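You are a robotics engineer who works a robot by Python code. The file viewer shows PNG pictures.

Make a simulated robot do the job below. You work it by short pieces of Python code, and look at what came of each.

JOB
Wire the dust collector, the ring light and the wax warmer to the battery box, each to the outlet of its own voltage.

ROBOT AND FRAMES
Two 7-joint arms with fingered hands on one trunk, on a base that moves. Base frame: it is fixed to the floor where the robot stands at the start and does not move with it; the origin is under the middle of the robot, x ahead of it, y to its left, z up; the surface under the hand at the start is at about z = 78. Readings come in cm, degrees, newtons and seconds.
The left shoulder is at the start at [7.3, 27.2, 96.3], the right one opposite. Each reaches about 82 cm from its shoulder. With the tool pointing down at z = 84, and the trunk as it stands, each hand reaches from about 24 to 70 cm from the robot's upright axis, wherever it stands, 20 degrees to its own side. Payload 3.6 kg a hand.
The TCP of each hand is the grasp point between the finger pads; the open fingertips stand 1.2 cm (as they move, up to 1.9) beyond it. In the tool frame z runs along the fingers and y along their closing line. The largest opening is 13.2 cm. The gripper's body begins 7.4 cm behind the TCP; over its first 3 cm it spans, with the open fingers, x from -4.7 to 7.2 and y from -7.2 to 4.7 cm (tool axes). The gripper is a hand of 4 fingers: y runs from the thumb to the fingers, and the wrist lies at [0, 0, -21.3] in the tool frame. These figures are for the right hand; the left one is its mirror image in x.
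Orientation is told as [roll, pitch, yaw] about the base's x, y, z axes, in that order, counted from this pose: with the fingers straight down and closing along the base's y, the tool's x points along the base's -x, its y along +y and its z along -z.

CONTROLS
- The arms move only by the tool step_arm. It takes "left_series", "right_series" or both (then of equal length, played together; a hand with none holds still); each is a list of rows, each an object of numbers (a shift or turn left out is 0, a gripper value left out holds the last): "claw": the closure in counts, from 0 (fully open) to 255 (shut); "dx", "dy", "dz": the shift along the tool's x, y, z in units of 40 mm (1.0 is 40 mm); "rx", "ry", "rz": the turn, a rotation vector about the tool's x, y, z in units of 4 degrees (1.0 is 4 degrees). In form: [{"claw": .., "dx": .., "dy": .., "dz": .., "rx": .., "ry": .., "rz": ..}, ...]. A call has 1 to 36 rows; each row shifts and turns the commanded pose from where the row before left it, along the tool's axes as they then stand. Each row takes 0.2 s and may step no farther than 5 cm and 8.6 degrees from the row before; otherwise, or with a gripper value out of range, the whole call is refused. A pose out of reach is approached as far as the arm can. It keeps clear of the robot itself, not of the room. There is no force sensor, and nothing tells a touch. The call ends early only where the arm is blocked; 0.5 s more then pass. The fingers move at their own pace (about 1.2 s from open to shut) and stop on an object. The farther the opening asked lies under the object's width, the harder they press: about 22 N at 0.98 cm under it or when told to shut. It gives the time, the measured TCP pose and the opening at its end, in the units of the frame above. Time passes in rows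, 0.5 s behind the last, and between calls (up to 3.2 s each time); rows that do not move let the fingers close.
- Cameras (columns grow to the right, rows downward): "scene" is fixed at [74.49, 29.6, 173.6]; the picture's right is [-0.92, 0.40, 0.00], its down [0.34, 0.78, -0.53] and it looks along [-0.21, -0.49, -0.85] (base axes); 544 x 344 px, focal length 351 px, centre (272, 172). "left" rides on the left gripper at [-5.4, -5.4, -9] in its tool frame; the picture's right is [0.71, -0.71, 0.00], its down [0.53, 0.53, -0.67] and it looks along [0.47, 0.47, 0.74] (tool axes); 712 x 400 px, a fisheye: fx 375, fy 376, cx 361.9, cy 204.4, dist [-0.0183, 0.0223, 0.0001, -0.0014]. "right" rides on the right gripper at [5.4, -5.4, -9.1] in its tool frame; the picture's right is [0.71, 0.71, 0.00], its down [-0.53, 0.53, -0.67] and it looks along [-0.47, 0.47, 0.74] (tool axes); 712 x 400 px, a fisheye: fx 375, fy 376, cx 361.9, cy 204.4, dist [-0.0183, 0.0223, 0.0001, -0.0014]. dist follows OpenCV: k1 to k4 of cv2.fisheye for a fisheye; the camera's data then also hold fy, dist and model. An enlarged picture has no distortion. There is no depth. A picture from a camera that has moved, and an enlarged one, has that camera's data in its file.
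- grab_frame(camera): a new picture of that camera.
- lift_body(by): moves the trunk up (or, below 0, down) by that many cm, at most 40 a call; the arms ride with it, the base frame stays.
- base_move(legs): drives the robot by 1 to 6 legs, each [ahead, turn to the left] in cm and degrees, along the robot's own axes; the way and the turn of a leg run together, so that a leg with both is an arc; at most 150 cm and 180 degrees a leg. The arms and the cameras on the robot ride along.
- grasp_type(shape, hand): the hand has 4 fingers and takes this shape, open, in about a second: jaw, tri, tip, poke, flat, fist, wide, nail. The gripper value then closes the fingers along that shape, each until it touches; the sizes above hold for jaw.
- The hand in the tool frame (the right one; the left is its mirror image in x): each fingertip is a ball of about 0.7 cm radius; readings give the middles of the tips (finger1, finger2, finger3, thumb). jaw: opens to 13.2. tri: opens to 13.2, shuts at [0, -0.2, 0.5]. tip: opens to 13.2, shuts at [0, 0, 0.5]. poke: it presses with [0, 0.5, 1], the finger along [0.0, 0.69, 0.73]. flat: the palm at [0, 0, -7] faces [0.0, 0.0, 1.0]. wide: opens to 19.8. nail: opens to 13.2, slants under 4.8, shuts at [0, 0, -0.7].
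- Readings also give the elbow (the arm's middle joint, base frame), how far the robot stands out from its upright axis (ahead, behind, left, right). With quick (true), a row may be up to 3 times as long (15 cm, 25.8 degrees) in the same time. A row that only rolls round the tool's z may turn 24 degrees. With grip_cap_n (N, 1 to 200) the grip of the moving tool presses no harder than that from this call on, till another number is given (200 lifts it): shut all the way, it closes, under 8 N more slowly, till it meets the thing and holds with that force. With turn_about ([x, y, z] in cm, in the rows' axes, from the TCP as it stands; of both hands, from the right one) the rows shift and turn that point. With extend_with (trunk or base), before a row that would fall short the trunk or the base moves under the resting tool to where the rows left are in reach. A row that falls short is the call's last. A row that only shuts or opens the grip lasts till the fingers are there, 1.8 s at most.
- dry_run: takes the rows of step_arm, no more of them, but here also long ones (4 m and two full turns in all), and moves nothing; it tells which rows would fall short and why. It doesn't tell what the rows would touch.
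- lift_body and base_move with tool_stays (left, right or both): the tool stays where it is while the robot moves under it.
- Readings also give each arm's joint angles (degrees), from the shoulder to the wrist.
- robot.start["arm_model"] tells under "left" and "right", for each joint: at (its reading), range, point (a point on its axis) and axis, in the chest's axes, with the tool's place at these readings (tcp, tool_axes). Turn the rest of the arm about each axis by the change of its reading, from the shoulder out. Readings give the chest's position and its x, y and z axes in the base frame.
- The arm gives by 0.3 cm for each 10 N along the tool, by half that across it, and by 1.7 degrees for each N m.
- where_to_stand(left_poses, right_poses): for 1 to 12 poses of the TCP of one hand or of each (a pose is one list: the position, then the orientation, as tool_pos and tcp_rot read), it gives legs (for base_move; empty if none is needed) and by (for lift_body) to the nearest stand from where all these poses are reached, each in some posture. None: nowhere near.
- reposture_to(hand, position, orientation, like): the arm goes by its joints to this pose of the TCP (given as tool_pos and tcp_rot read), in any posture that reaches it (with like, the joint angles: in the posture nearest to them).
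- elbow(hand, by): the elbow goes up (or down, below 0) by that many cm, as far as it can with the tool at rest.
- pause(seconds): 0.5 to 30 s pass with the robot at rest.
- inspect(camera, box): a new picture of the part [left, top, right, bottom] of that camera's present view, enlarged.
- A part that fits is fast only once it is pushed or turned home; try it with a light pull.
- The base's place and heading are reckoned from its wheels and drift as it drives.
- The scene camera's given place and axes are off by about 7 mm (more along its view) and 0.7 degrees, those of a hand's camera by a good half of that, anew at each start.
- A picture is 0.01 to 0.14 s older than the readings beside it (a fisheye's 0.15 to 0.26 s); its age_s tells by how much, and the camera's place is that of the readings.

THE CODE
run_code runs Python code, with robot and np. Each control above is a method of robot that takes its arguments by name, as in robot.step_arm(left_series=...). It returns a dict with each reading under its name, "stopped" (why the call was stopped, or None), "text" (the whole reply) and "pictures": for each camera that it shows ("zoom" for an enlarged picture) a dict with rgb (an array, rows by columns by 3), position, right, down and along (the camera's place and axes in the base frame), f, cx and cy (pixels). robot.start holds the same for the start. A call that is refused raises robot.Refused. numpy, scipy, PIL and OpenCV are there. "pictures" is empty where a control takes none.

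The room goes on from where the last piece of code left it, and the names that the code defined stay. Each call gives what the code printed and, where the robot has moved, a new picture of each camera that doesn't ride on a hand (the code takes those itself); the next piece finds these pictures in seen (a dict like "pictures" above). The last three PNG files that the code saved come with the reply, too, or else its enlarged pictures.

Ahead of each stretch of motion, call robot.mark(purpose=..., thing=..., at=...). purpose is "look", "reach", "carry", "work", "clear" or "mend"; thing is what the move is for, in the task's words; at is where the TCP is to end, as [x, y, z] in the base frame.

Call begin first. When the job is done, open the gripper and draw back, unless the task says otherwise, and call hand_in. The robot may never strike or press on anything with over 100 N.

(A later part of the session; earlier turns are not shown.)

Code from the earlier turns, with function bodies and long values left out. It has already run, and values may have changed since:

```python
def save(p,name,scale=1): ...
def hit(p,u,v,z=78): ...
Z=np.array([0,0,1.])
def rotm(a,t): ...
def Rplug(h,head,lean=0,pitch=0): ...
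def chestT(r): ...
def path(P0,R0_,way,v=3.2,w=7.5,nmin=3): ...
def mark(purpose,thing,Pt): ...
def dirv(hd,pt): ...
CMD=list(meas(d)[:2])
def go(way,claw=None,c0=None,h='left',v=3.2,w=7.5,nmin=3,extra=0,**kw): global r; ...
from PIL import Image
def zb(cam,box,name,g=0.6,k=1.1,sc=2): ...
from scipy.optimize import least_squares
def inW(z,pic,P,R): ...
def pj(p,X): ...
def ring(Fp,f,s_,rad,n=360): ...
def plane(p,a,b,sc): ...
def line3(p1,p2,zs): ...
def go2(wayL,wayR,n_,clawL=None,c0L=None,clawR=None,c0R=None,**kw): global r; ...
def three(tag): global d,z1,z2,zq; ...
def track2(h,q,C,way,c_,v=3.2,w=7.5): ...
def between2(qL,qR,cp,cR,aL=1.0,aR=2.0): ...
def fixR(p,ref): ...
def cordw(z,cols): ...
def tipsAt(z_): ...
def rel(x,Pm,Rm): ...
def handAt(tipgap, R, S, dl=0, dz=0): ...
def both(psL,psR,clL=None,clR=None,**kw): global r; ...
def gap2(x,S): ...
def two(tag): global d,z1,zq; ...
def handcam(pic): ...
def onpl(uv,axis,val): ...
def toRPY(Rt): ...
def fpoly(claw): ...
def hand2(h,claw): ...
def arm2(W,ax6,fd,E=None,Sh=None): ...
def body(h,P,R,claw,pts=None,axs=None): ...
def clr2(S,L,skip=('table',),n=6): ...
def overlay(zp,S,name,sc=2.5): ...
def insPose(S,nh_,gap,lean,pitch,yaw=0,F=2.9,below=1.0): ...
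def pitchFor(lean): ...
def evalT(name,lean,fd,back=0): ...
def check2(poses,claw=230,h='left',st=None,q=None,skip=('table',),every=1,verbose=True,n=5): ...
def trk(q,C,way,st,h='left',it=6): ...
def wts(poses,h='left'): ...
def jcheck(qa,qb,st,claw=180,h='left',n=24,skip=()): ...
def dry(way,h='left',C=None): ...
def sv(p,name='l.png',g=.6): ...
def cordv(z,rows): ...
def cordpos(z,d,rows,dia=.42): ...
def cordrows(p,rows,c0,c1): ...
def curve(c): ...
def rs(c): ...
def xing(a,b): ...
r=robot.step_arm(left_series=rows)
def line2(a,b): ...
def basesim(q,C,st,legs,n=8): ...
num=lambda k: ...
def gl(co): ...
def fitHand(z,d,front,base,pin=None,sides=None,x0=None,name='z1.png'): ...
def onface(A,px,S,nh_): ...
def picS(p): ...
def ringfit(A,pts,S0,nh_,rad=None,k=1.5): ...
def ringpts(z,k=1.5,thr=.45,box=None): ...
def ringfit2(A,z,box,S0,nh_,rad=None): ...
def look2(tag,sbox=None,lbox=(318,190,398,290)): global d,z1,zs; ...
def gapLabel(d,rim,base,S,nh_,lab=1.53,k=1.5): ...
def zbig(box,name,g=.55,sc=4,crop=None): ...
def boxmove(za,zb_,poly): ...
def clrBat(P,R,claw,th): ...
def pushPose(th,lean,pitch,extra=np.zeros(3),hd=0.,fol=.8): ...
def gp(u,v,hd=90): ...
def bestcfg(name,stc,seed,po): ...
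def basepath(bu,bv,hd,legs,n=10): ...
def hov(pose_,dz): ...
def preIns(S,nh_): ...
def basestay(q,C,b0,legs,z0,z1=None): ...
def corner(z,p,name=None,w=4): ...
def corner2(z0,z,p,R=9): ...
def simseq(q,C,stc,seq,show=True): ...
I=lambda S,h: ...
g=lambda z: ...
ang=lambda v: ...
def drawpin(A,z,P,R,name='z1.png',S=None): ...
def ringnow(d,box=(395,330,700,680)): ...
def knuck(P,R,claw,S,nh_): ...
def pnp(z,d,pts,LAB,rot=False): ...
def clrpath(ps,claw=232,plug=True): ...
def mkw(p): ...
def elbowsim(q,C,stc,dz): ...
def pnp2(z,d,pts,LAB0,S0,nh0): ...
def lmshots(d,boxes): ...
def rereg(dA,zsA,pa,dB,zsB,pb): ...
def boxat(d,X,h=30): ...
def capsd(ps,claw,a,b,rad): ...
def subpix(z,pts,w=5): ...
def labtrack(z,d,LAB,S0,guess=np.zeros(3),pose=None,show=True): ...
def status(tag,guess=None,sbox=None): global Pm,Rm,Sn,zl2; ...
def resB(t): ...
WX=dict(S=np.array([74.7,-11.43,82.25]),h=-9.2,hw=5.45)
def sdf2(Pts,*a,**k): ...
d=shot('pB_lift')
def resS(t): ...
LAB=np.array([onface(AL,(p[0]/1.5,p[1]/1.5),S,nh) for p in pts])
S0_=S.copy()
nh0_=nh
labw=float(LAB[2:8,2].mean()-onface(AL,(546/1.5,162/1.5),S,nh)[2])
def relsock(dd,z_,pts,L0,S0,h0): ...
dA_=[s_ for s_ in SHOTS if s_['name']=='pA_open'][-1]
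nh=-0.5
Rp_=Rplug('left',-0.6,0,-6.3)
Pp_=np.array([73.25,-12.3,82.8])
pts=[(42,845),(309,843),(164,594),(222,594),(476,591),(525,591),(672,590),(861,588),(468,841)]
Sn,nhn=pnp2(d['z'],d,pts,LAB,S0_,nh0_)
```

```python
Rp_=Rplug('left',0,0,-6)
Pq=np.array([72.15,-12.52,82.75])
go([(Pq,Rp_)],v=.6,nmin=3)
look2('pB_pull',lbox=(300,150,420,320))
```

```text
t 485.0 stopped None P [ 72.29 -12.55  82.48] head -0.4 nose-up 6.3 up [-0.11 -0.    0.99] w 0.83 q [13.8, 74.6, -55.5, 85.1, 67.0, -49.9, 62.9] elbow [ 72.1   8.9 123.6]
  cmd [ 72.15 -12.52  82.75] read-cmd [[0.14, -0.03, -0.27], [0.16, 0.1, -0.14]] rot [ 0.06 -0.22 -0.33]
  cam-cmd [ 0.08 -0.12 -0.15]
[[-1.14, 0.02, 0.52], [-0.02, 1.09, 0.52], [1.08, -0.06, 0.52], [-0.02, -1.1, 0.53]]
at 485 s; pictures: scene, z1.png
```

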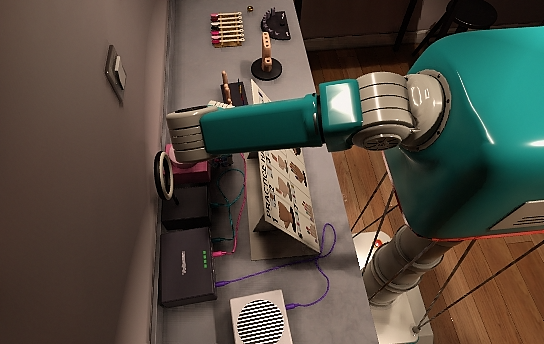

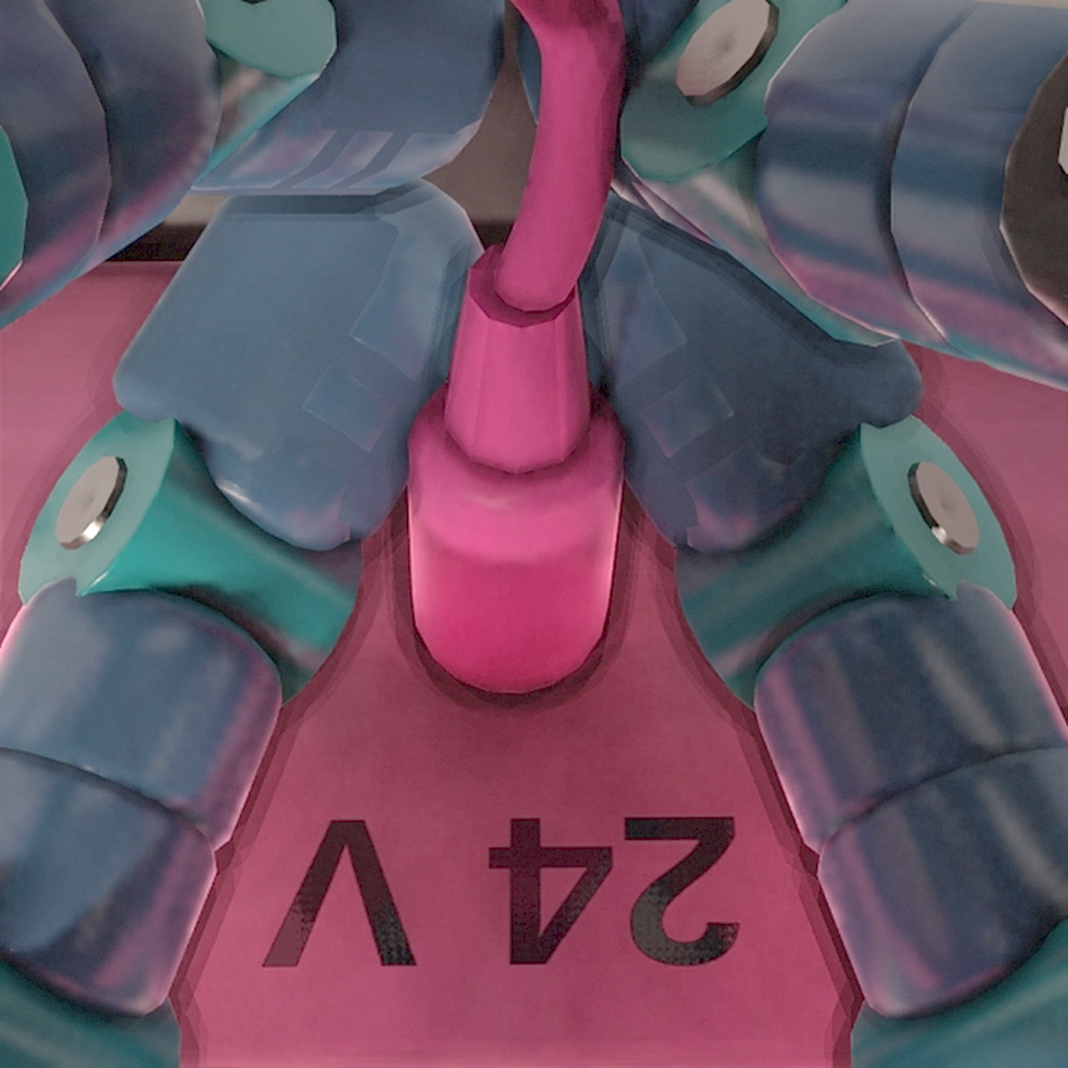

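```python
pts=[(262,967),(417,965),(332,820),(363,820),(511,818),(540,818),(624,817),(734,816),(509,964)]
Sn,nhn=pnp2(d['z'],d,pts,LAB,S0_,nh0_)
gapLabel(d,(513,693),(513,818),Sn,nhn,labw)
relsock(d,d['z'],pts,LAB,S0_,nh0_)
save(d['pic'],'l.png',2)
z4=zb('left',[270,50,450,230],'z2.png',.55,1.2,1.5)
```

```text
socket [ 76.12 -12.62  82.15] nh 0.2 res [-1. -0. -1. -0. -2.  0. -1.  0. -0.  0.  0.  0.  2.  0.  1. -0.  2. -0.
 -5.]
rim-label 0.879 tan 0.64 gap -0.10 label z 83.71 hand [ 72.28 -12.54  82.56]
ahead 3.91 left -0.11 up -0.46 heading 0.7 1.8
at 485 s; pictures: l.png, z2.png
```

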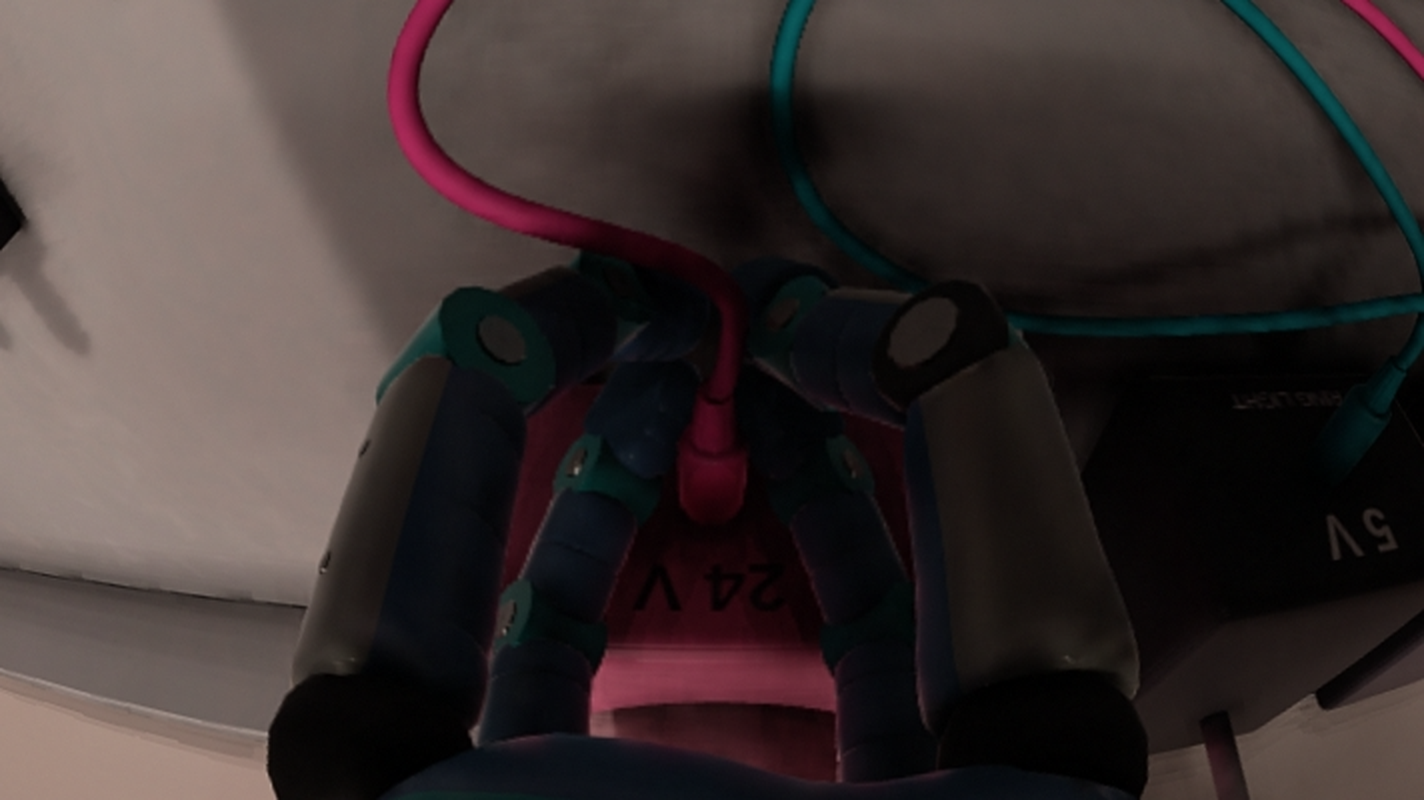

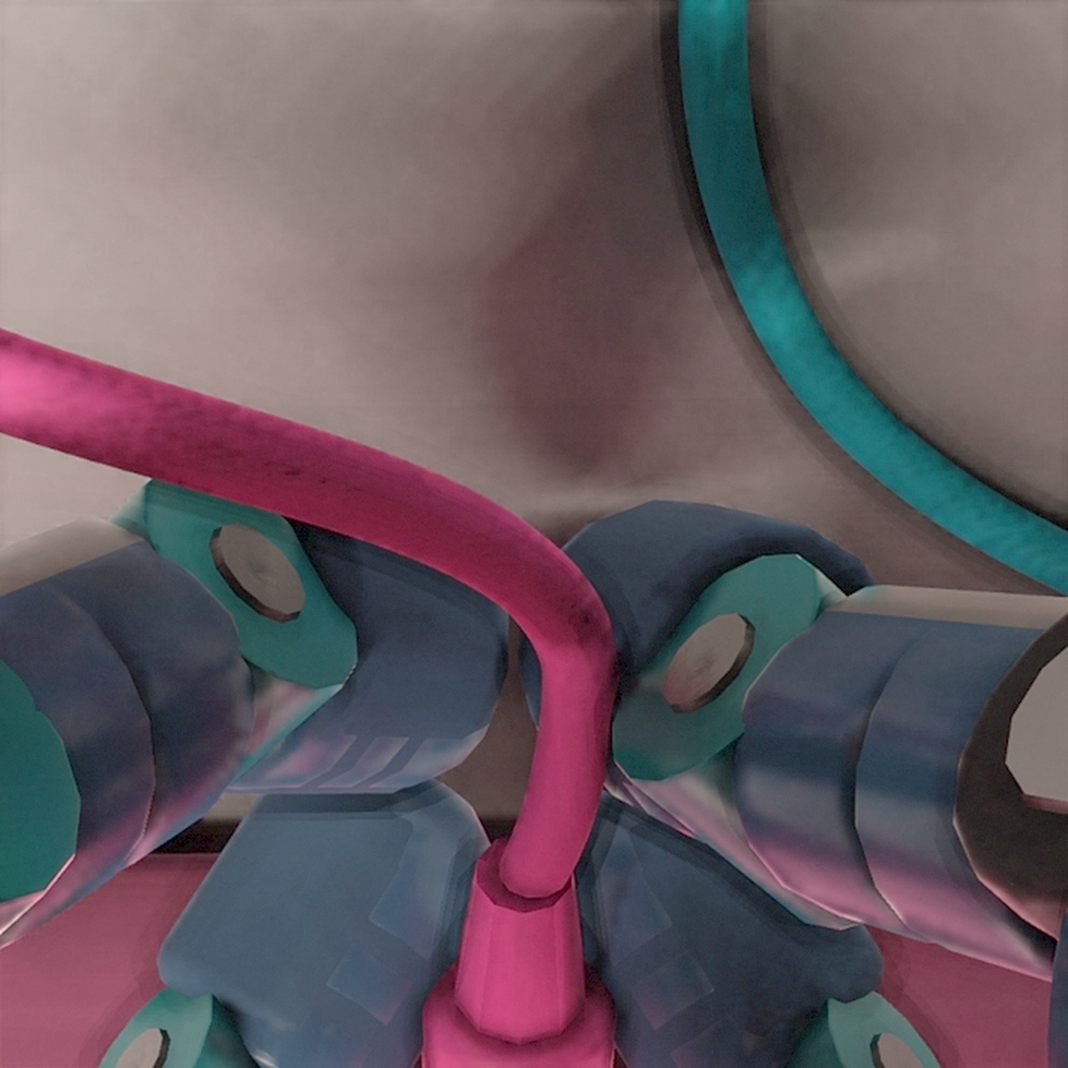

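```python
Pq=np.array([72.1,-12.55,82.72])
mark('clear','wax warmer cord plug in the wax warmer',Pq)
go([(Pq,Rp_)],claw=207,c0=218,nmin=3)
look2('pB_free',lbox=(300,150,420,320))
```

```text
t 486.1 stopped None P [ 72.23 -12.82  82.63] head -0.1 nose-up 6.2 up [-0.11  0.    0.99] w 2.53 q [14.0, 74.6, -55.5, 85.3, 66.8, -50.1, 63.2] elbow [ 72.1   8.9 123.6]
  cmd [ 72.1  -12.55  82.72] read-cmd [[0.13, -0.27, -0.09], [0.09, -0.04, 0.01]] rot [-0.02 -0.23 -0.19]
  cam-cmd [ 0.05 -0.18  0.08]
[[-1.89, -0.08, 0.56], [-0.02, 1.85, 0.51], [2.02, 0.02, 0.55], [-0.06, -1.95, 0.48]]
at 486 s; pictures: scene, z1.png
```

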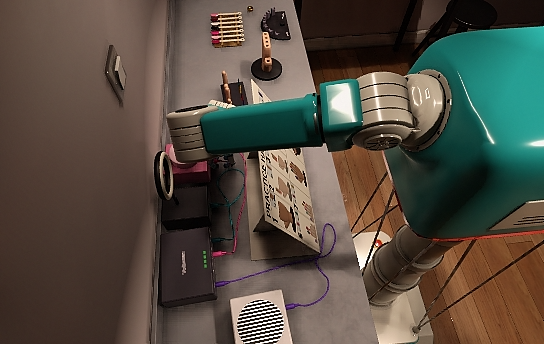

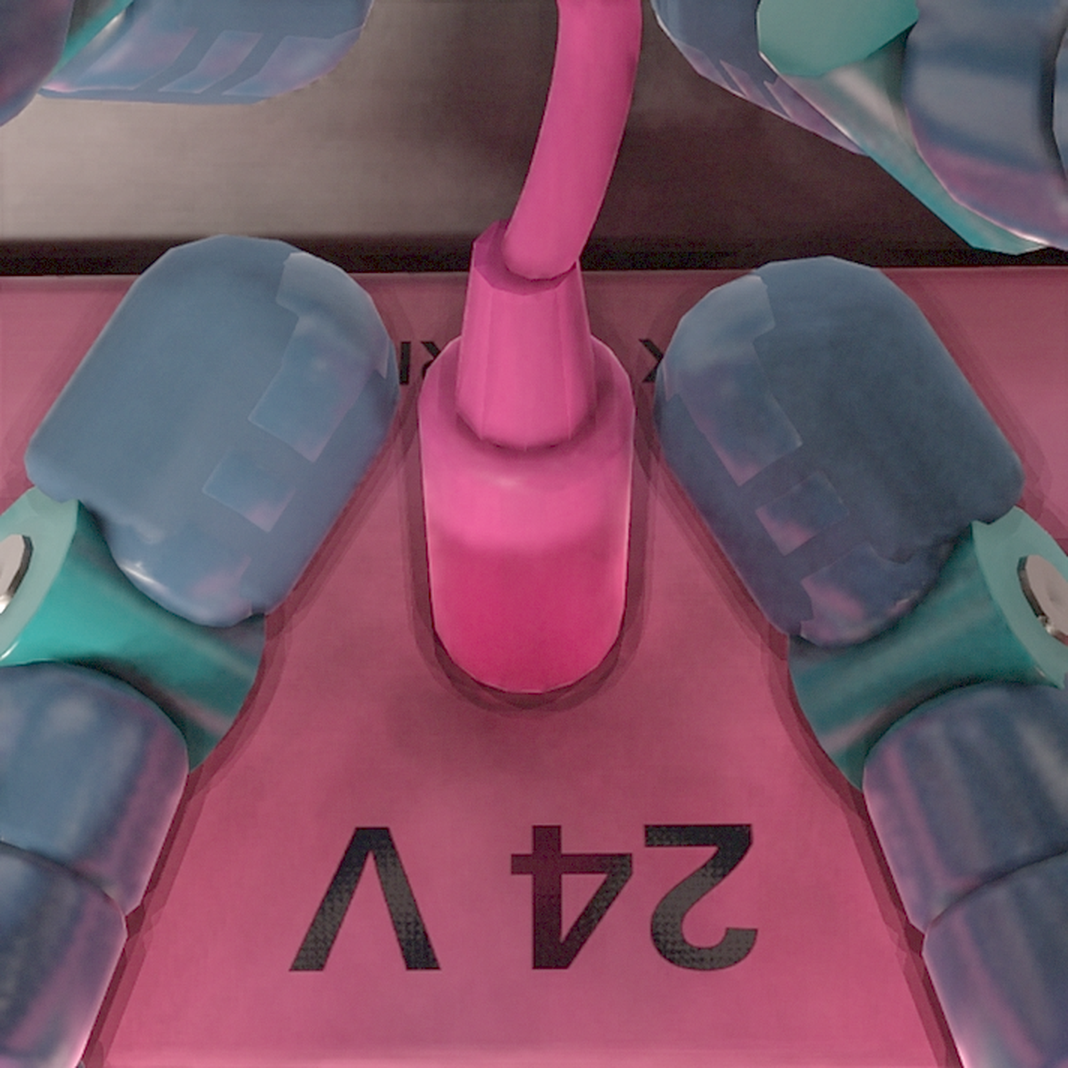

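```python
pts=[(289,971),(441,969),(356,828),(387,827),(533,826),(562,826),(644,825),(753,824),(532,969)]
Sn,nhn=pnp2(d['z'],d,pts,LAB,S0_,nh0_)
gapLabel(d,(530,694),(533,826),Sn,nhn,labw)
def seat(dd,z_,labpts,front,base,sides,name):
    A=inW(z_,dd['pic'],*dd['cmd']);Q=np.array(labpts,float)
    def X(t): return (LAB-S0_)@rotm(Z,np.radians(t[2])).T+S0_+[t[0],t[1],t[3]]
    t=least_squares(lambda t:(pj(A,X(t))*1.5-Q).ravel(),[0,0,0,0]).x;Sx=S0_+[t[0],t[1],t[3]];h_=nh0_+t[2];n=dirv(h_,0)
    def xs(p): f=dirv(p[1],p[2]);return np.r_[Sx+n*.45+np.cross(Z,n)*p[3]-f*(.45+p[0]),p[1],p[2]]
    def res(p):
        x=xs(p);f=dirv(x[3],x[4]);o=[]
        for s_,rad,pp in ((0,.6,front),(2.35,.41,base)):
            C=pj(A,ring(x[:3],f,s_,rad,1440))*1.5;o+=[np.min(np.linalg.norm(C-np.array(q_),axis=1)) for q_ in pp]
        return o
    s=least_squares(res,[0.05,h_,0,0],x_scale=[.1,2,2,.1]);p=s.x;print(name,'gap %.2f yaw %.1f pitch %.1f side %.2f'%(p[0],p[1]-h_,p[2],p[3]),s.fun.round(0))
seat(d,d['z'],pts,[(440,651),(468,679),(505,692),(543,693),(578,682),(607,658)],[(458,410),(482,438),(526,449),(572,437),(595,408)],None,'warmer')
seat(dA_,dA_['z'],[(283,1013),(436,1011),(351,866),(382,866),(526,864),(555,864),(638,863),(747,863),(526,1011)],[(436,700),(465,724),(500,734),(540,735),(575,725),(603,700)],[(453,438),(477,469),(521,481),(567,468),(590,436)],None,'box')
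```

```text
socket [ 76.3  -12.67  82.22] nh -0.0 res [-1.  0. -0.  1. -1. -1. -0.  0. -0. -0. -0. -0.  1.  0. -0.  0.  2. -0.
 -2.]
rim-label 0.945 tan 0.64 gap 0.00 label z 83.77 hand [ 72.19 -12.71  82.72]
warmer gap 0.02 yaw -0.6 pitch -2.0 side -0.01 [2. 0. 2. 1. 0. 2. 0. 0. 1. 0. 0.]
box gap -0.13 yaw -1.1 pitch 1.7 side -0.01 [4. 0. 3. 2. 1. 3. 0. 0. 0. 0. 0.]
at 486 s; pictures: none, as the robot has not moved
```

```python
ptsA=[(283,1013),(436,1011),(351,866),(382,866),(526,864),(555,864),(638,863),(747,863),(526,1011)]
def gap2(dd,z_,labpts,rim):
    A=inW(z_,dd['pic'],*dd['cmd']);Q=np.array(labpts,float)
    def X(t): return (LAB-S0_)@rotm(Z,np.radians(t[2])).T+S0_+[t[0],t[1],t[3]]
    t=least_squares(lambda t:(pj(A,X(t))*1.5-Q).ravel(),[0,0,0,0]).x;Sx=S0_+[t[0],t[1],t[3]];h_=nh0_+t[2];n=dirv(h_,0)
    a=hit(A,rim[0]/1.5,rim[1]/1.5,Sx[2]+.6);return round(float((Sx-a)@n),3),Sx.round(2)
print('box',gap2(dA_,dA_['z'],ptsA,(520,735)));print('warmer',gap2(d,d['z'],pts,(530,694)))
def crop(z_,c,sc=3):
    im=np.clip((z_['rgb']/255.)**.5*255*1.2,0,255).astype(np.uint8);x_,y_=int(c[0]/1.5),int(c[1]/1.5)
    return np.array(Image.fromarray(im[y_-110:y_+190,x_-110:x_+110]).resize((660,900),Image.BICUBIC))
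Image.fromarray(np.hstack([crop(dA_['z'],(520,735)),crop(d['z'],(530,694))])).save('z1.png')
```

```text
box (-0.054, array([74.96, 17.28, 82.34]))
warmer (-0.004, array([ 76.24, -12.49,  82.19]))
at 486 s; pictures: z1.png
```

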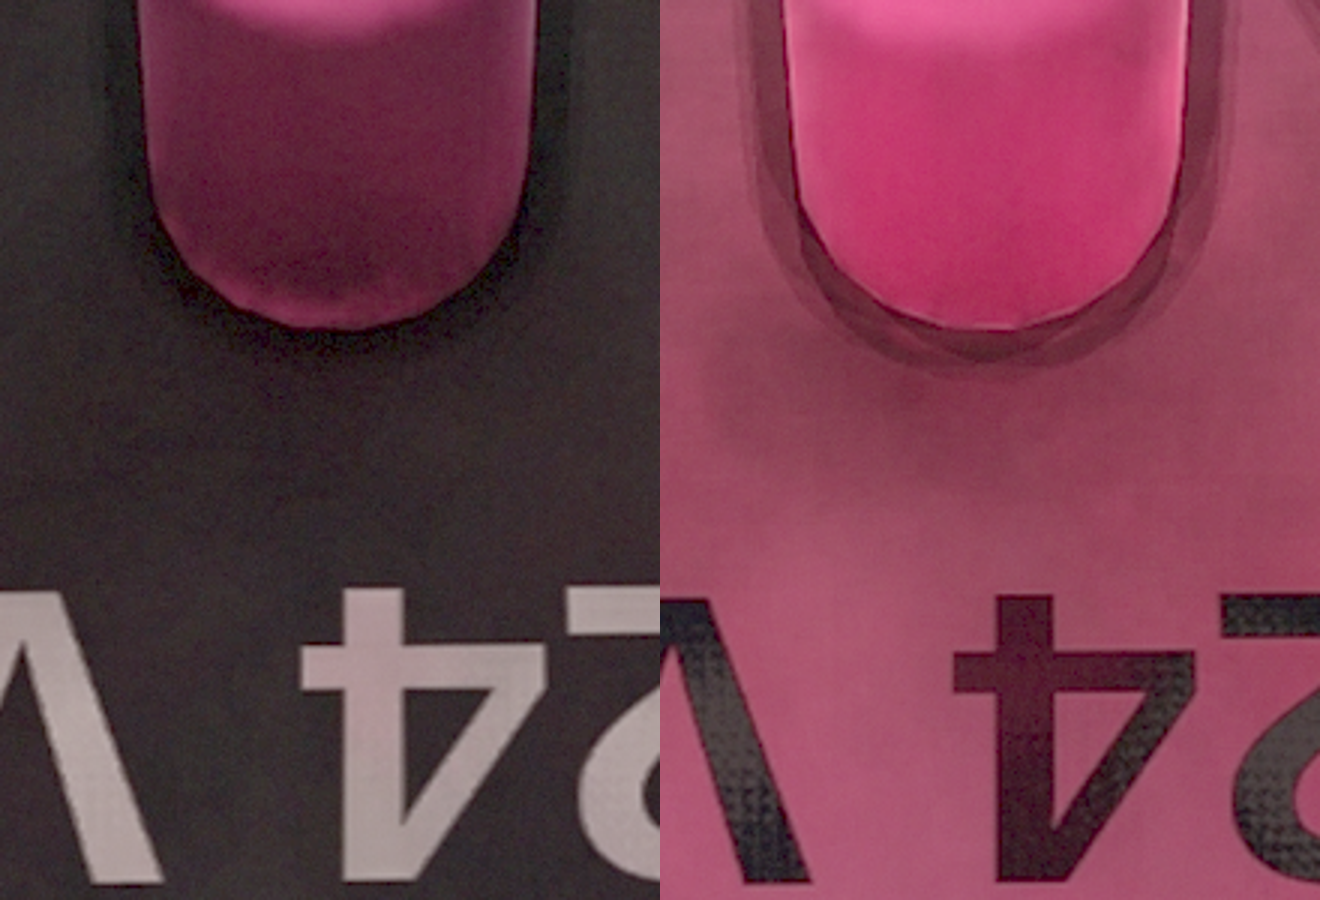

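```python
Pq=np.array([71.97,-12.5,82.72]);Rp_=Rplug('left',0.2,0,-6)
mark('work','wax warmer cord plug into the wax warmer',Pq+[.3,0,0])
go([(Pq,Rp_)],v=.7,nmin=1,claw=214)
go([(Pq,Rp_)],claw=240,c0=240,nmin=2,grip_cap_n=10)
look2('pB_tail3',lbox=(300,150,420,320))
```

```text
t 487.2 stopped None P [ 72.03 -12.58  82.61] head 0.3 nose-up 6.2 up [-0.11 -0.    0.99] w 2.1 q [13.9, 74.4, -55.5, 85.4, 66.7, -50.2, 63.8] elbow [ 71.8   8.6 123.3]
  cmd [ 71.97 -12.5   82.72] read-cmd [[0.06, -0.08, -0.11], [-0.01, 0.02, -0.13]] rot [ 0.1  -0.15  0.04]
t 489.2 stopped None P [ 72.03 -12.58  82.61] head 0.3 nose-up 6.2 up [-0.11 -0.    0.99] w 0.77 q [13.9, 74.4, -55.5, 85.4, 66.7, -50.2, 63.8] elbow [ 71.8   8.6 123.3]
  cmd [ 71.97 -12.5   82.72] read-cmd [[0.06, -0.08, -0.11], [-0.01, 0.01, -0.13]] rot [ 0.1  -0.15  0.04]
  cam-cmd [ 0.07 -0.21 -0.13]
[[-0.69, -0.03, 0.25], [-0.03, 0.95, 0.39], [0.81, 0.02, 0.39], [0.04, -0.85, 0.4]]
at 489 s; pictures: scene, z1.png
```

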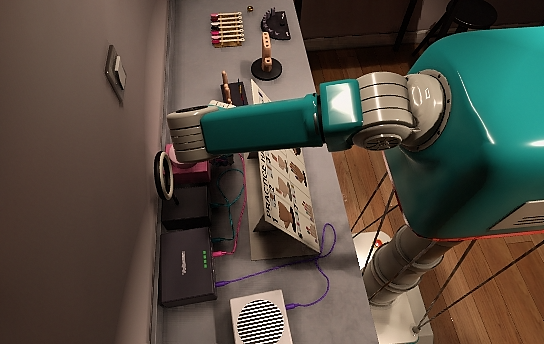

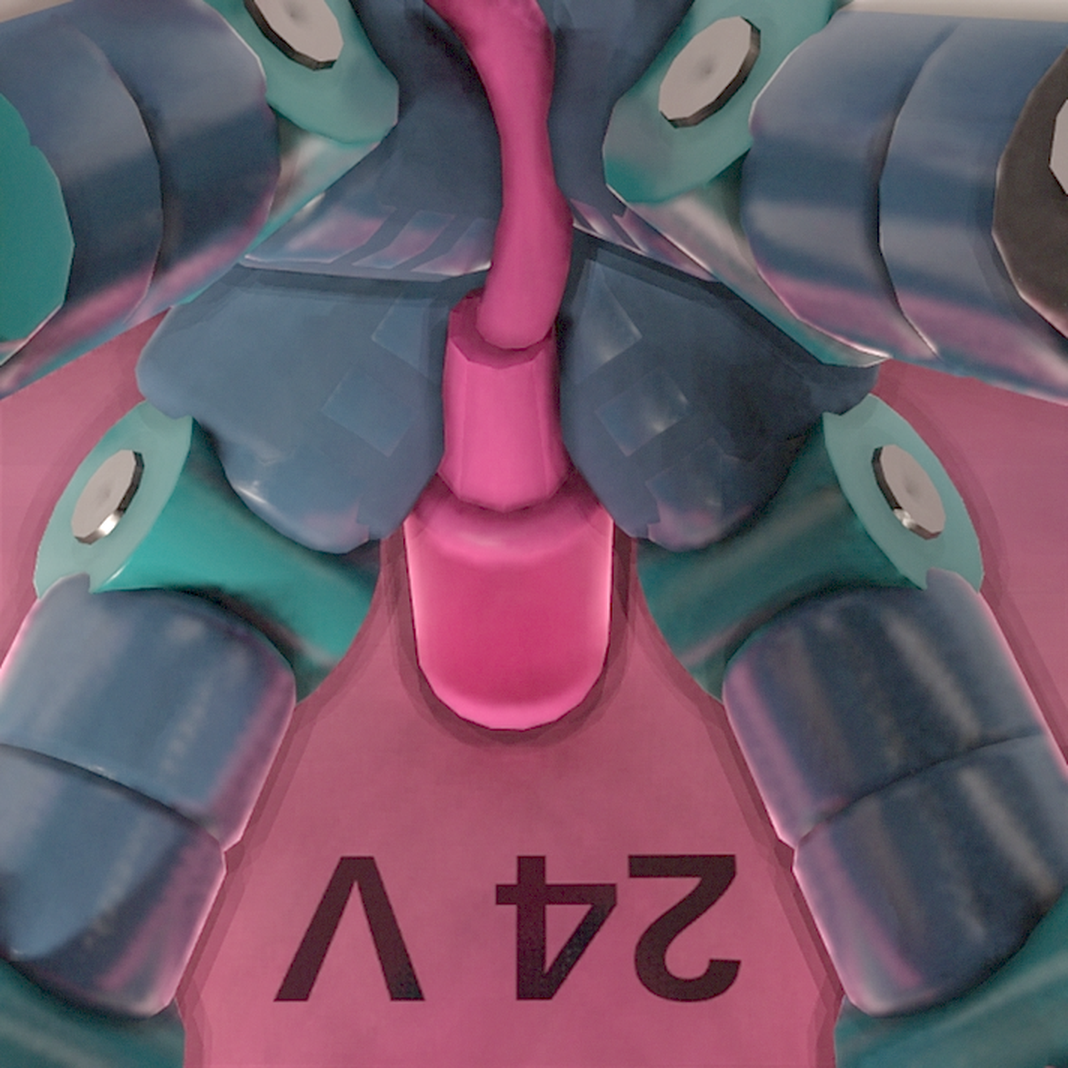

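```python
pts=[(274,1001),(426,1001),(343,856),(373,856),(518,856),(546,856),(629,855),(736,855),(516,1000)]
seat(d,d['z'],pts,[(424,677),(440,703),(466,722),(500,731),(535,730),(568,717),(594,690)],[(441,474),(466,502),(506,512),(548,502),(570,474)],None,'warmer')
print(gap2(d,d['z'],pts,(517,731)));relsock(d,d['z'],pts,LAB,S0_,nh0_)
```

```text
warmer gap -0.01 yaw 0.6 pitch -5.2 side 0.01 [1. 1. 0. 1. 0. 1. 1. 1. 0. 0. 1. 2.]
(-0.101, array([ 76.29, -12.52,  82.29]))
ahead 4.32 left -0.01 up -0.43 heading -0.1 2.0
at 489 s; pictures: none, as the robot has not moved
```

```python
Pp_=Pq+[.8,0,-.17]
go([(Pp_,Rp_)],v=.8,nmin=2)
look2('pB_press3',lbox=(300,150,420,320))
```

```text
t 490.5 stopped None P [ 72.32 -12.75  82.41] head 0.2 nose-up 5.7 up [-0.1   0.    0.99] w 0.9 q [13.9, 74.2, -55.3, 84.0, 68.0, -49.6, 61.9] elbow [ 71.9   8.6 123.3]
  cmd [ 72.77 -12.5   82.55] read-cmd [[-0.45, -0.25, -0.14], [-0.41, -0.19, -0.06]] rot [-0.09  0.27 -0.04]
  cam-cmd [-0.31 -0.39 -0.07]
[[-1.04, -0.04, 0.51], [0.02, 0.9, 0.51], [0.83, 0.09, 0.47], [-0.06, -1.19, 0.5]]
at 491 s; pictures: scene, z1.png
```

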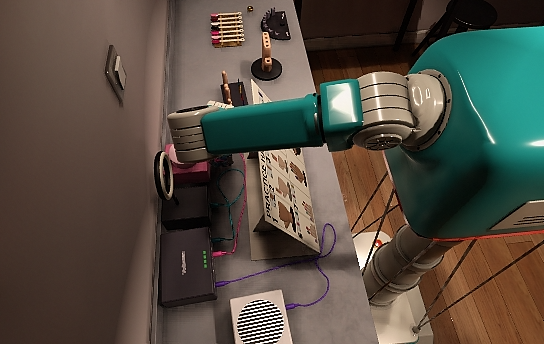

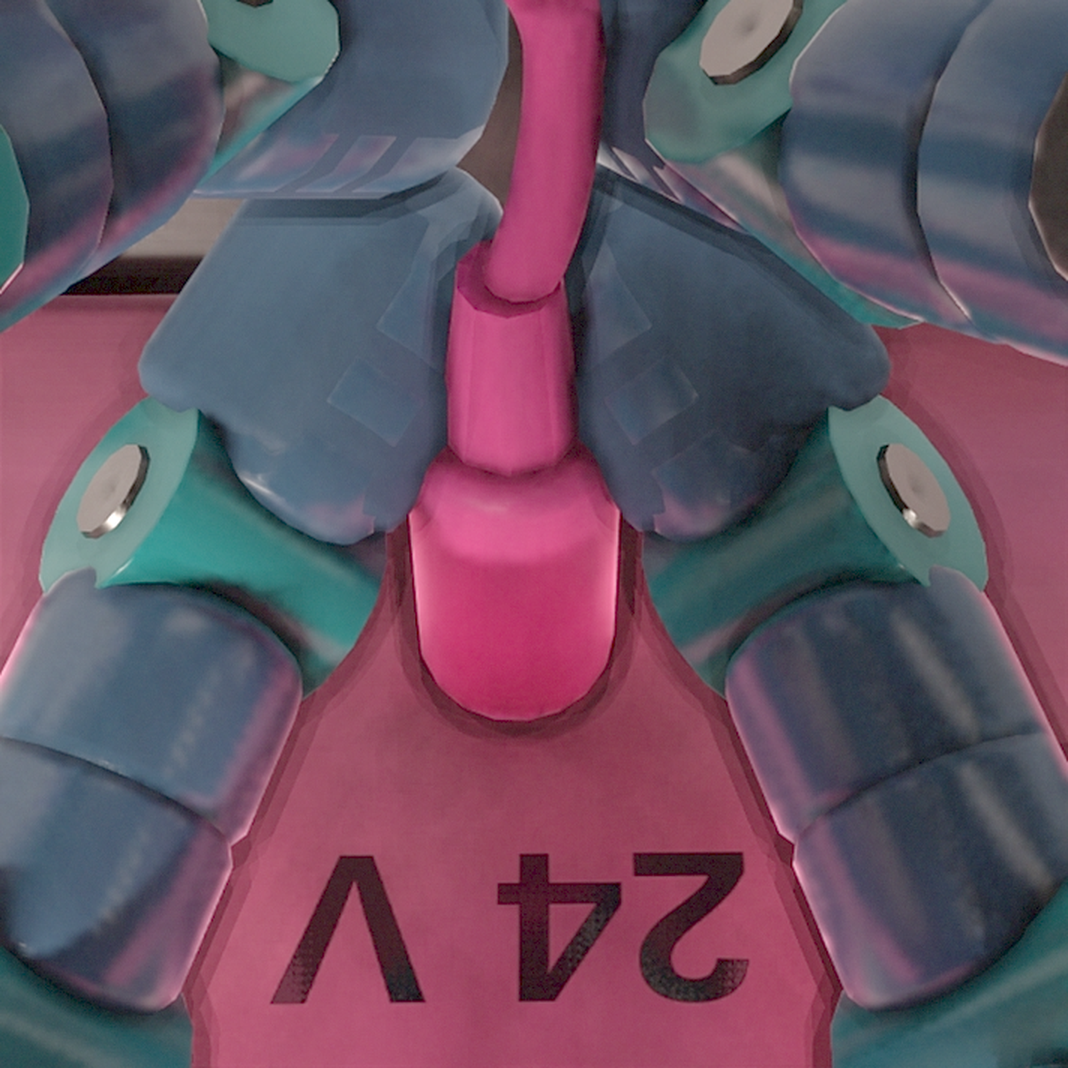

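```python
pts=[(270,1005),(426,1003),(342,856),(373,856),(520,854),(548,854),(634,853),(743,853),(518,1002)]
seat(d,d['z'],pts,[(426,669),(443,694),(469,712),(502,721),(537,720),(571,708),(598,682)],[(449,437),(472,465),(512,475),(553,466),(576,437)],None,'warmer')
print(gap2(d,d['z'],pts,(519,722)));relsock(d,d['z'],pts,LAB,S0_,nh0_)
Pq2=np.array([71.75,-12.55,82.55])
go([(Pq2,Rp_)],v=.6,nmin=3)
look2('pB_pull2',lbox=(300,150,420,320))
```

```text
warmer gap -0.02 yaw -0.6 pitch -1.5 side 0.01 [1. 0. 0. 1. 1. 1. 1. 3. 1. 1. 2. 4.]
(-0.042, array([ 76.82, -12.5 ,  82.26]))
ahead 4.05 left -0.05 up -0.29 heading 0.7 2.5
t 491.8 stopped None P [ 71.89 -12.65  82.39] head 0.1 nose-up 6.0 up [-0.1  -0.    0.99] w 0.77 q [13.9, 74.1, -55.4, 85.3, 66.6, -50.2, 63.8] elbow [ 71.9   8.6 123.3]
  cmd [ 71.75 -12.55  82.55] read-cmd [[0.14, -0.1, -0.16], [0.05, -0.05, 0.05]] rot [ 0.02  0.04 -0.07]
  cam-cmd [ 0.18 -0.07 -0.07]
[[-1.04, -0.04, 0.51], [-0.13, 1.27, 0.58], [1.03, 0.0, 0.48], [-0.02, -0.99, 0.51]]
at 492 s; pictures: scene, z1.png
```

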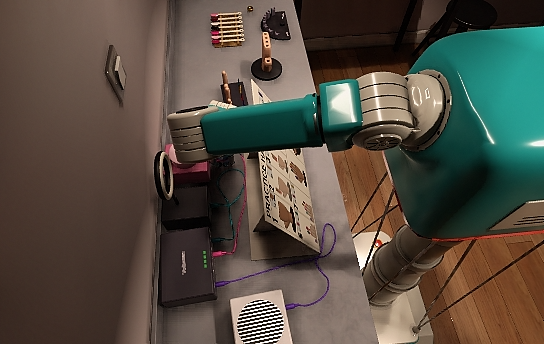

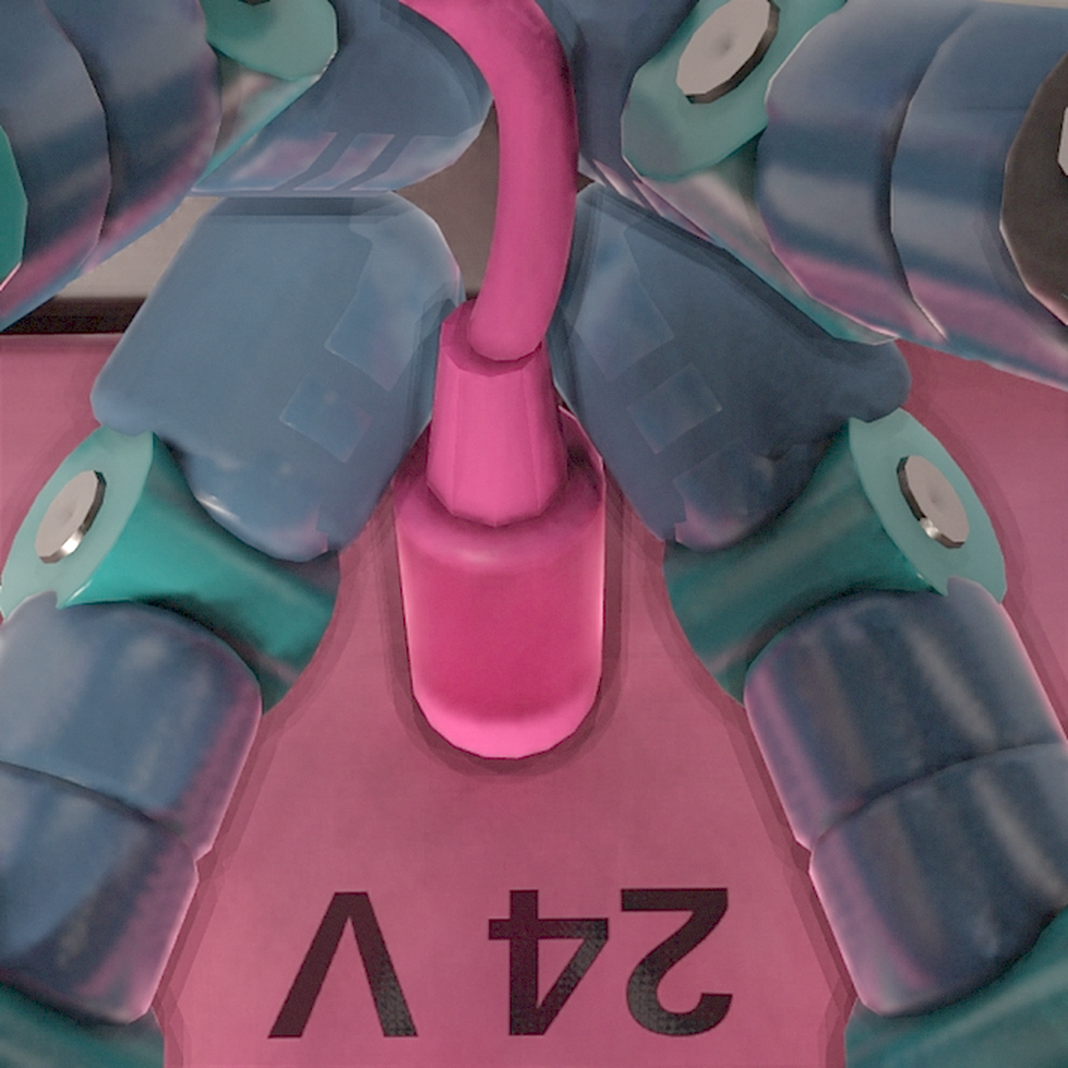

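```python
pts=[(267,1039),(418,1037),(336,892),(366,892),(511,890),(539,890),(622,889),(728,888),(510,1036)]
seat(d,d['z'],pts,[(417,706),(435,732),(462,750),(495,759),(528,758),(560,745),(586,719)],[(428,486),(453,515),(496,527),(540,517),(565,486)],None,'warmer')
print(gap2(d,d['z'],pts,(511,759)));relsock(d,d['z'],pts,LAB,S0_,nh0_)
WX['S']=np.array([76.27,-12.6,82.25]);WX['h']=0
q=np.array(r['left_joint angles'],float);stc=chestT(r)
print(r['left_joint angles'],r['right_joint angles'],r['right_tool_pos'])
way=[(np.array([71.5,-12.55,85.0]),Rplug('left',0,0,-5)),(np.array([71.0,-12,90]),Rplug('left',0,0,-1)),(np.array([70.5,-8,98]),Rplug('left',0,0,0))]
ps=path(*CMD,way);check2(ps,205);print(clrpath(ps,205,False))
for e in ([70.5,-8,98],[70.5,0,100],[70,6,102],[69,8,106],[68,8,112]):
    ps=path(*CMD,way[:2]+[(np.array(e,float),Rplug('left',0,0,0))]);print(e);check2(ps,200)
```

```text
warmer gap 0.00 yaw -0.2 pitch -2.5 side 0.00 [2. 0. 1. 1. 0. 1. 1. 1. 1. 1. 1. 0.]
(-0.042, array([ 76.23, -12.61,  82.27]))
ahead 4.48 left -0.13 up -0.28 heading 0.9 1.6
[13.9, 74.1, -55.4, 85.3, 66.6, -50.2, 63.8] [80.3, 92.5, -39.5, 108.8, -78.6, 105.8, -31.1] [-31.42, -15.44, 137.91]
rows 8 ikerr 0.0 margin 32 q [  6. 105. -48. 112.  89. -46.  61.] j4 min/max 87.0 112.0 elbow [ 73.  13. 139.] [(-0.54, ('poster', 'cam'), 5), (1.22, ('strutR', 'cam'), 0), (1.47, ('wax', 'knuck'), 0), (1.56, ('wax', 'fing'), 0), (3.85, ('poster', 'wrist'), 0)]
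(-0.54, 'poster', 'cam', 5)
[70.5, -8, 98]
rows 8 ikerr 0.0 margin 32 q [  6. 105. -48. 112.  89. -46.  61.] j4 min/max 87.0 112.0 elbow [ 73.  13. 139.] [(-0.54, ('poster', 'cam'), 5), (1.22, ('strutR', 'cam'), 0), (1.44, ('wax', 'knuck'), 0), (1.5, ('wax', 'fing'), 0), (3.85, ('poster', 'wrist'), 0)]
[70.5, 0, 100]
rows 10 ikerr 0.0 margin 21 q [ -3. 120. -56. 123.  92. -27.  59.] j4 min/max 87.0 123.0 elbow [ 71.  13. 147.] [(-0.77, ('poster', 'cam'), 5), (1.23, ('strutR', 'cam'), 0), (1.48, ('wax', 'knuck'), 0), (1.52, ('wax', 'fing'), 0), (3.85, ('poster', 'wrist'), 0)]
[70, 6, 102]
rows 12 ikerr 0.0 margin 13 q [ -5. 130. -66. 131.  93. -13.  55.] j4 min/max 87.0 131.0 elbow [ 68.  13. 151.] [(-0.98, ('poster', 'cam'), 5), (1.24, ('strutR', 'cam'), 0), (1.49, ('wax', 'knuck'), 0), (1.52, ('wax', 'fing'), 0), (3.85, ('poster', 'wrist'), 0)]
[69, 8, 106]
rows 13 ikerr 0.01 margin 7 q [  4. 139. -76. 137. 107. -14.  38.] j4 min/max 87.0 137.0 elbow [ 65.  15. 155.] [(-0.65, ('poster', 'cam'), 4), (1.24, ('strutR', 'cam'), 0), (1.52, ('wax', 'knuck'), 0), (1.54, ('wax', 'fing'), 0), (3.85, ('poster', 'wrist'), 0)]
[68, 8, 112]
rows 14 ikerr 2.61 margin 0 q [ 22. 147. -83. 140. 119. -28.  26.] j4 min/max 87.0 140.0 elbow [ 62.  21. 157.] [(-1.1, ('poster', 'cam'), 4), (1.25, ('strutR', 'cam'), 0), (1.54, ('wax', 'knuck'), 0), (1.55, ('wax', 'fing'), 0), (3.85, ('poster', 'wrist'), 0)]
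at 492 s; pictures: none, as the robot has not moved
```

```python
for z_ in (90,95,100,105,108,111,114):
    us=np.arange(50,72,.25);dd=sdf2(np.c_[us,np.full(len(us),-10.),np.full(len(us),z_)])['poster'];print(z_,us[dd.argmin()],dd.min().round(1),end=' | ')
vs=np.arange(-35,-10,.5);dd=sdf2(np.c_[np.full(len(vs),62.),vs,np.full(len(vs),100)])['poster'];print([(v_,round(x_,1)) for v_,x_ in zip(vs[::6],dd[::6])])
w0=(np.array([71.75,-12.55,85.0]),Rplug('left',0,0,-5))
for name,way in dict(
 a=[w0,(np.array([73,-14,89]),Rplug('left',-12,0,0)),(np.array([73,-18,97]),Rplug('left',-30,0,2)),(np.array([71,-24,108]),Rplug('left',-45,0,0))],
 b=[w0,(np.array([73,-14,89]),Rplug('left',-12,0,0)),(np.array([73,-19,97]),Rplug('left',-35,0,2)),(np.array([70,-27,106]),Rplug('left',-55,0,0)),(np.array([58,-34,113]),Rplug('left',-65,0,0))],
 c=[w0,(np.array([73,-14,89]),Rplug('left',-12,0,0)),(np.array([73,-19,97]),Rplug('left',-35,0,2)),(np.array([70,-28,104]),Rplug('left',-55,0,0)),(np.array([60,-38,108]),Rplug('left',-65,0,0))],
 ).items():
    ps=path(*CMD,way);print(name,end=' ');qs,w,em,mg=check2(ps,195,n=6);print('   j6',qs[:,5].round().tolist())
```

```text
90 52.5 -0.1 | 95 55.25 -0.1 | 100 58.25 -0.2 | 105 61.0 -0.1 | 108 61.0 2.9 | 111 61.0 5.9 | 114 61.0 8.9 | [(np.float64(-35.0), np.float64(12.1)), (np.float64(-32.0), np.float64(9.3)), (np.float64(-29.0), np.float64(6.5)), (np.float64(-26.0), np.float64(4.1)), (np.float64(-23.0), np.float64(3.1)), (np.float64(-20.0), np.float64(3.1)), (np.float64(-17.0), np.float64(3.1)), (np.float64(-14.0), np.float64(3.1)), (np.float64(-11.0), np.float64(3.1))]
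a rows 12 ikerr 0.01 margin 34 q [ 38.  87. -46.  88.  91. -81.   9.] j4 min/max 87.0 90.0 elbow [ 73.   5. 134.] [(1.33, ('strutR', 'cam'), 0), (1.4, ('wax', 'fing'), 0), (1.46, ('wax', 'knuck'), 0), (1.93, ('pot', 'knuck'), 2), (2.2, ('pot', 'fing'), 2), (2.67, ('poster', 'cam'), 4)]
   j6 [-51.0, -51.0, -52.0, -54.0, -57.0, -61.0, -65.0, -69.0, -73.0, -77.0, -80.0, -81.0]
b rows 17 ikerr 0.01 margin 20 q [ 60.  67. -50.  81.  84. -95.   4.] j4 min/max 81.0 90.0 elbow [ 67.  -7. 132.] [(1.35, ('strutR', 'cam'), 0), (1.41, ('wax', 'fing'), 0), (1.48, ('wax', 'knuck'), 0), (1.87, ('pot', 'knuck'), 2), (2.14, ('pot', 'fing'), 2), (2.73, ('poster', 'cam'), 4)]
   j6 [-51.0, -51.0, -52.0, -54.0, -58.0, -62.0, -67.0, -71.0, -75.0, -79.0, -82.0, -85.0, -88.0, -91.0, -93.0, -95.0, -95.0]
c rows 16 ikerr 0.0 margin 25 q [ 61.  59. -53.  64.  80. -90.  -6.] j4 min/max 64.0 90.0 elbow [ 64.  -9. 130.] [(1.36, ('strutR', 'cam'), 0), (1.42, ('wax', 'fing'), 0), (1.48, ('wax', 'knuck'), 0), (1.83, ('pot', 'knuck'), 2), (2.1, ('pot', 'fing'), 2), (2.62, ('poster', 'cam'), 4)]
   j6 [-51.0, -51.0, -52.0, -55.0, -59.0, -63.0, -68.0, -72.0, -76.0, -80.0, -82.0, -85.0, -87.0, -89.0, -90.0, -90.0]
at 492 s; pictures: none, as the robot has not moved
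```

```python
mark('clear','wax warmer cord plug in the wax warmer',np.array([58,-34,113.]))
go([(np.array([71.8,-12.58,82.62]),Rp_)],claw=196,c0=215,nmin=3)
look2('pB_free2',lbox=(300,150,420,320));save(d['pic'],'l.png',2)
```

```text
t 493.2 stopped None P [ 71.86 -12.66  82.4 ] head 0.1 nose-up 6.0 up [-0.1  -0.    0.99] w 2.98 q [13.9, 74.1, -55.4, 85.3, 66.6, -50.3, 63.7] elbow [ 71.9   8.6 123.3]
  cmd [ 71.8  -12.58  82.62] read-cmd [[0.06, -0.08, -0.22], [0.01, 0.0, -0.02]] rot [ 0.08  0.02 -0.12]
  cam-cmd [ 0.1  -0.07 -0.14]
[[-2.1, 0.02, 0.53], [-0.03, 2.17, 0.47], [2.25, -0.01, 0.45], [-0.01, -2.24, 0.55]]
at 493 s; pictures: scene, z1.png, l.png
```

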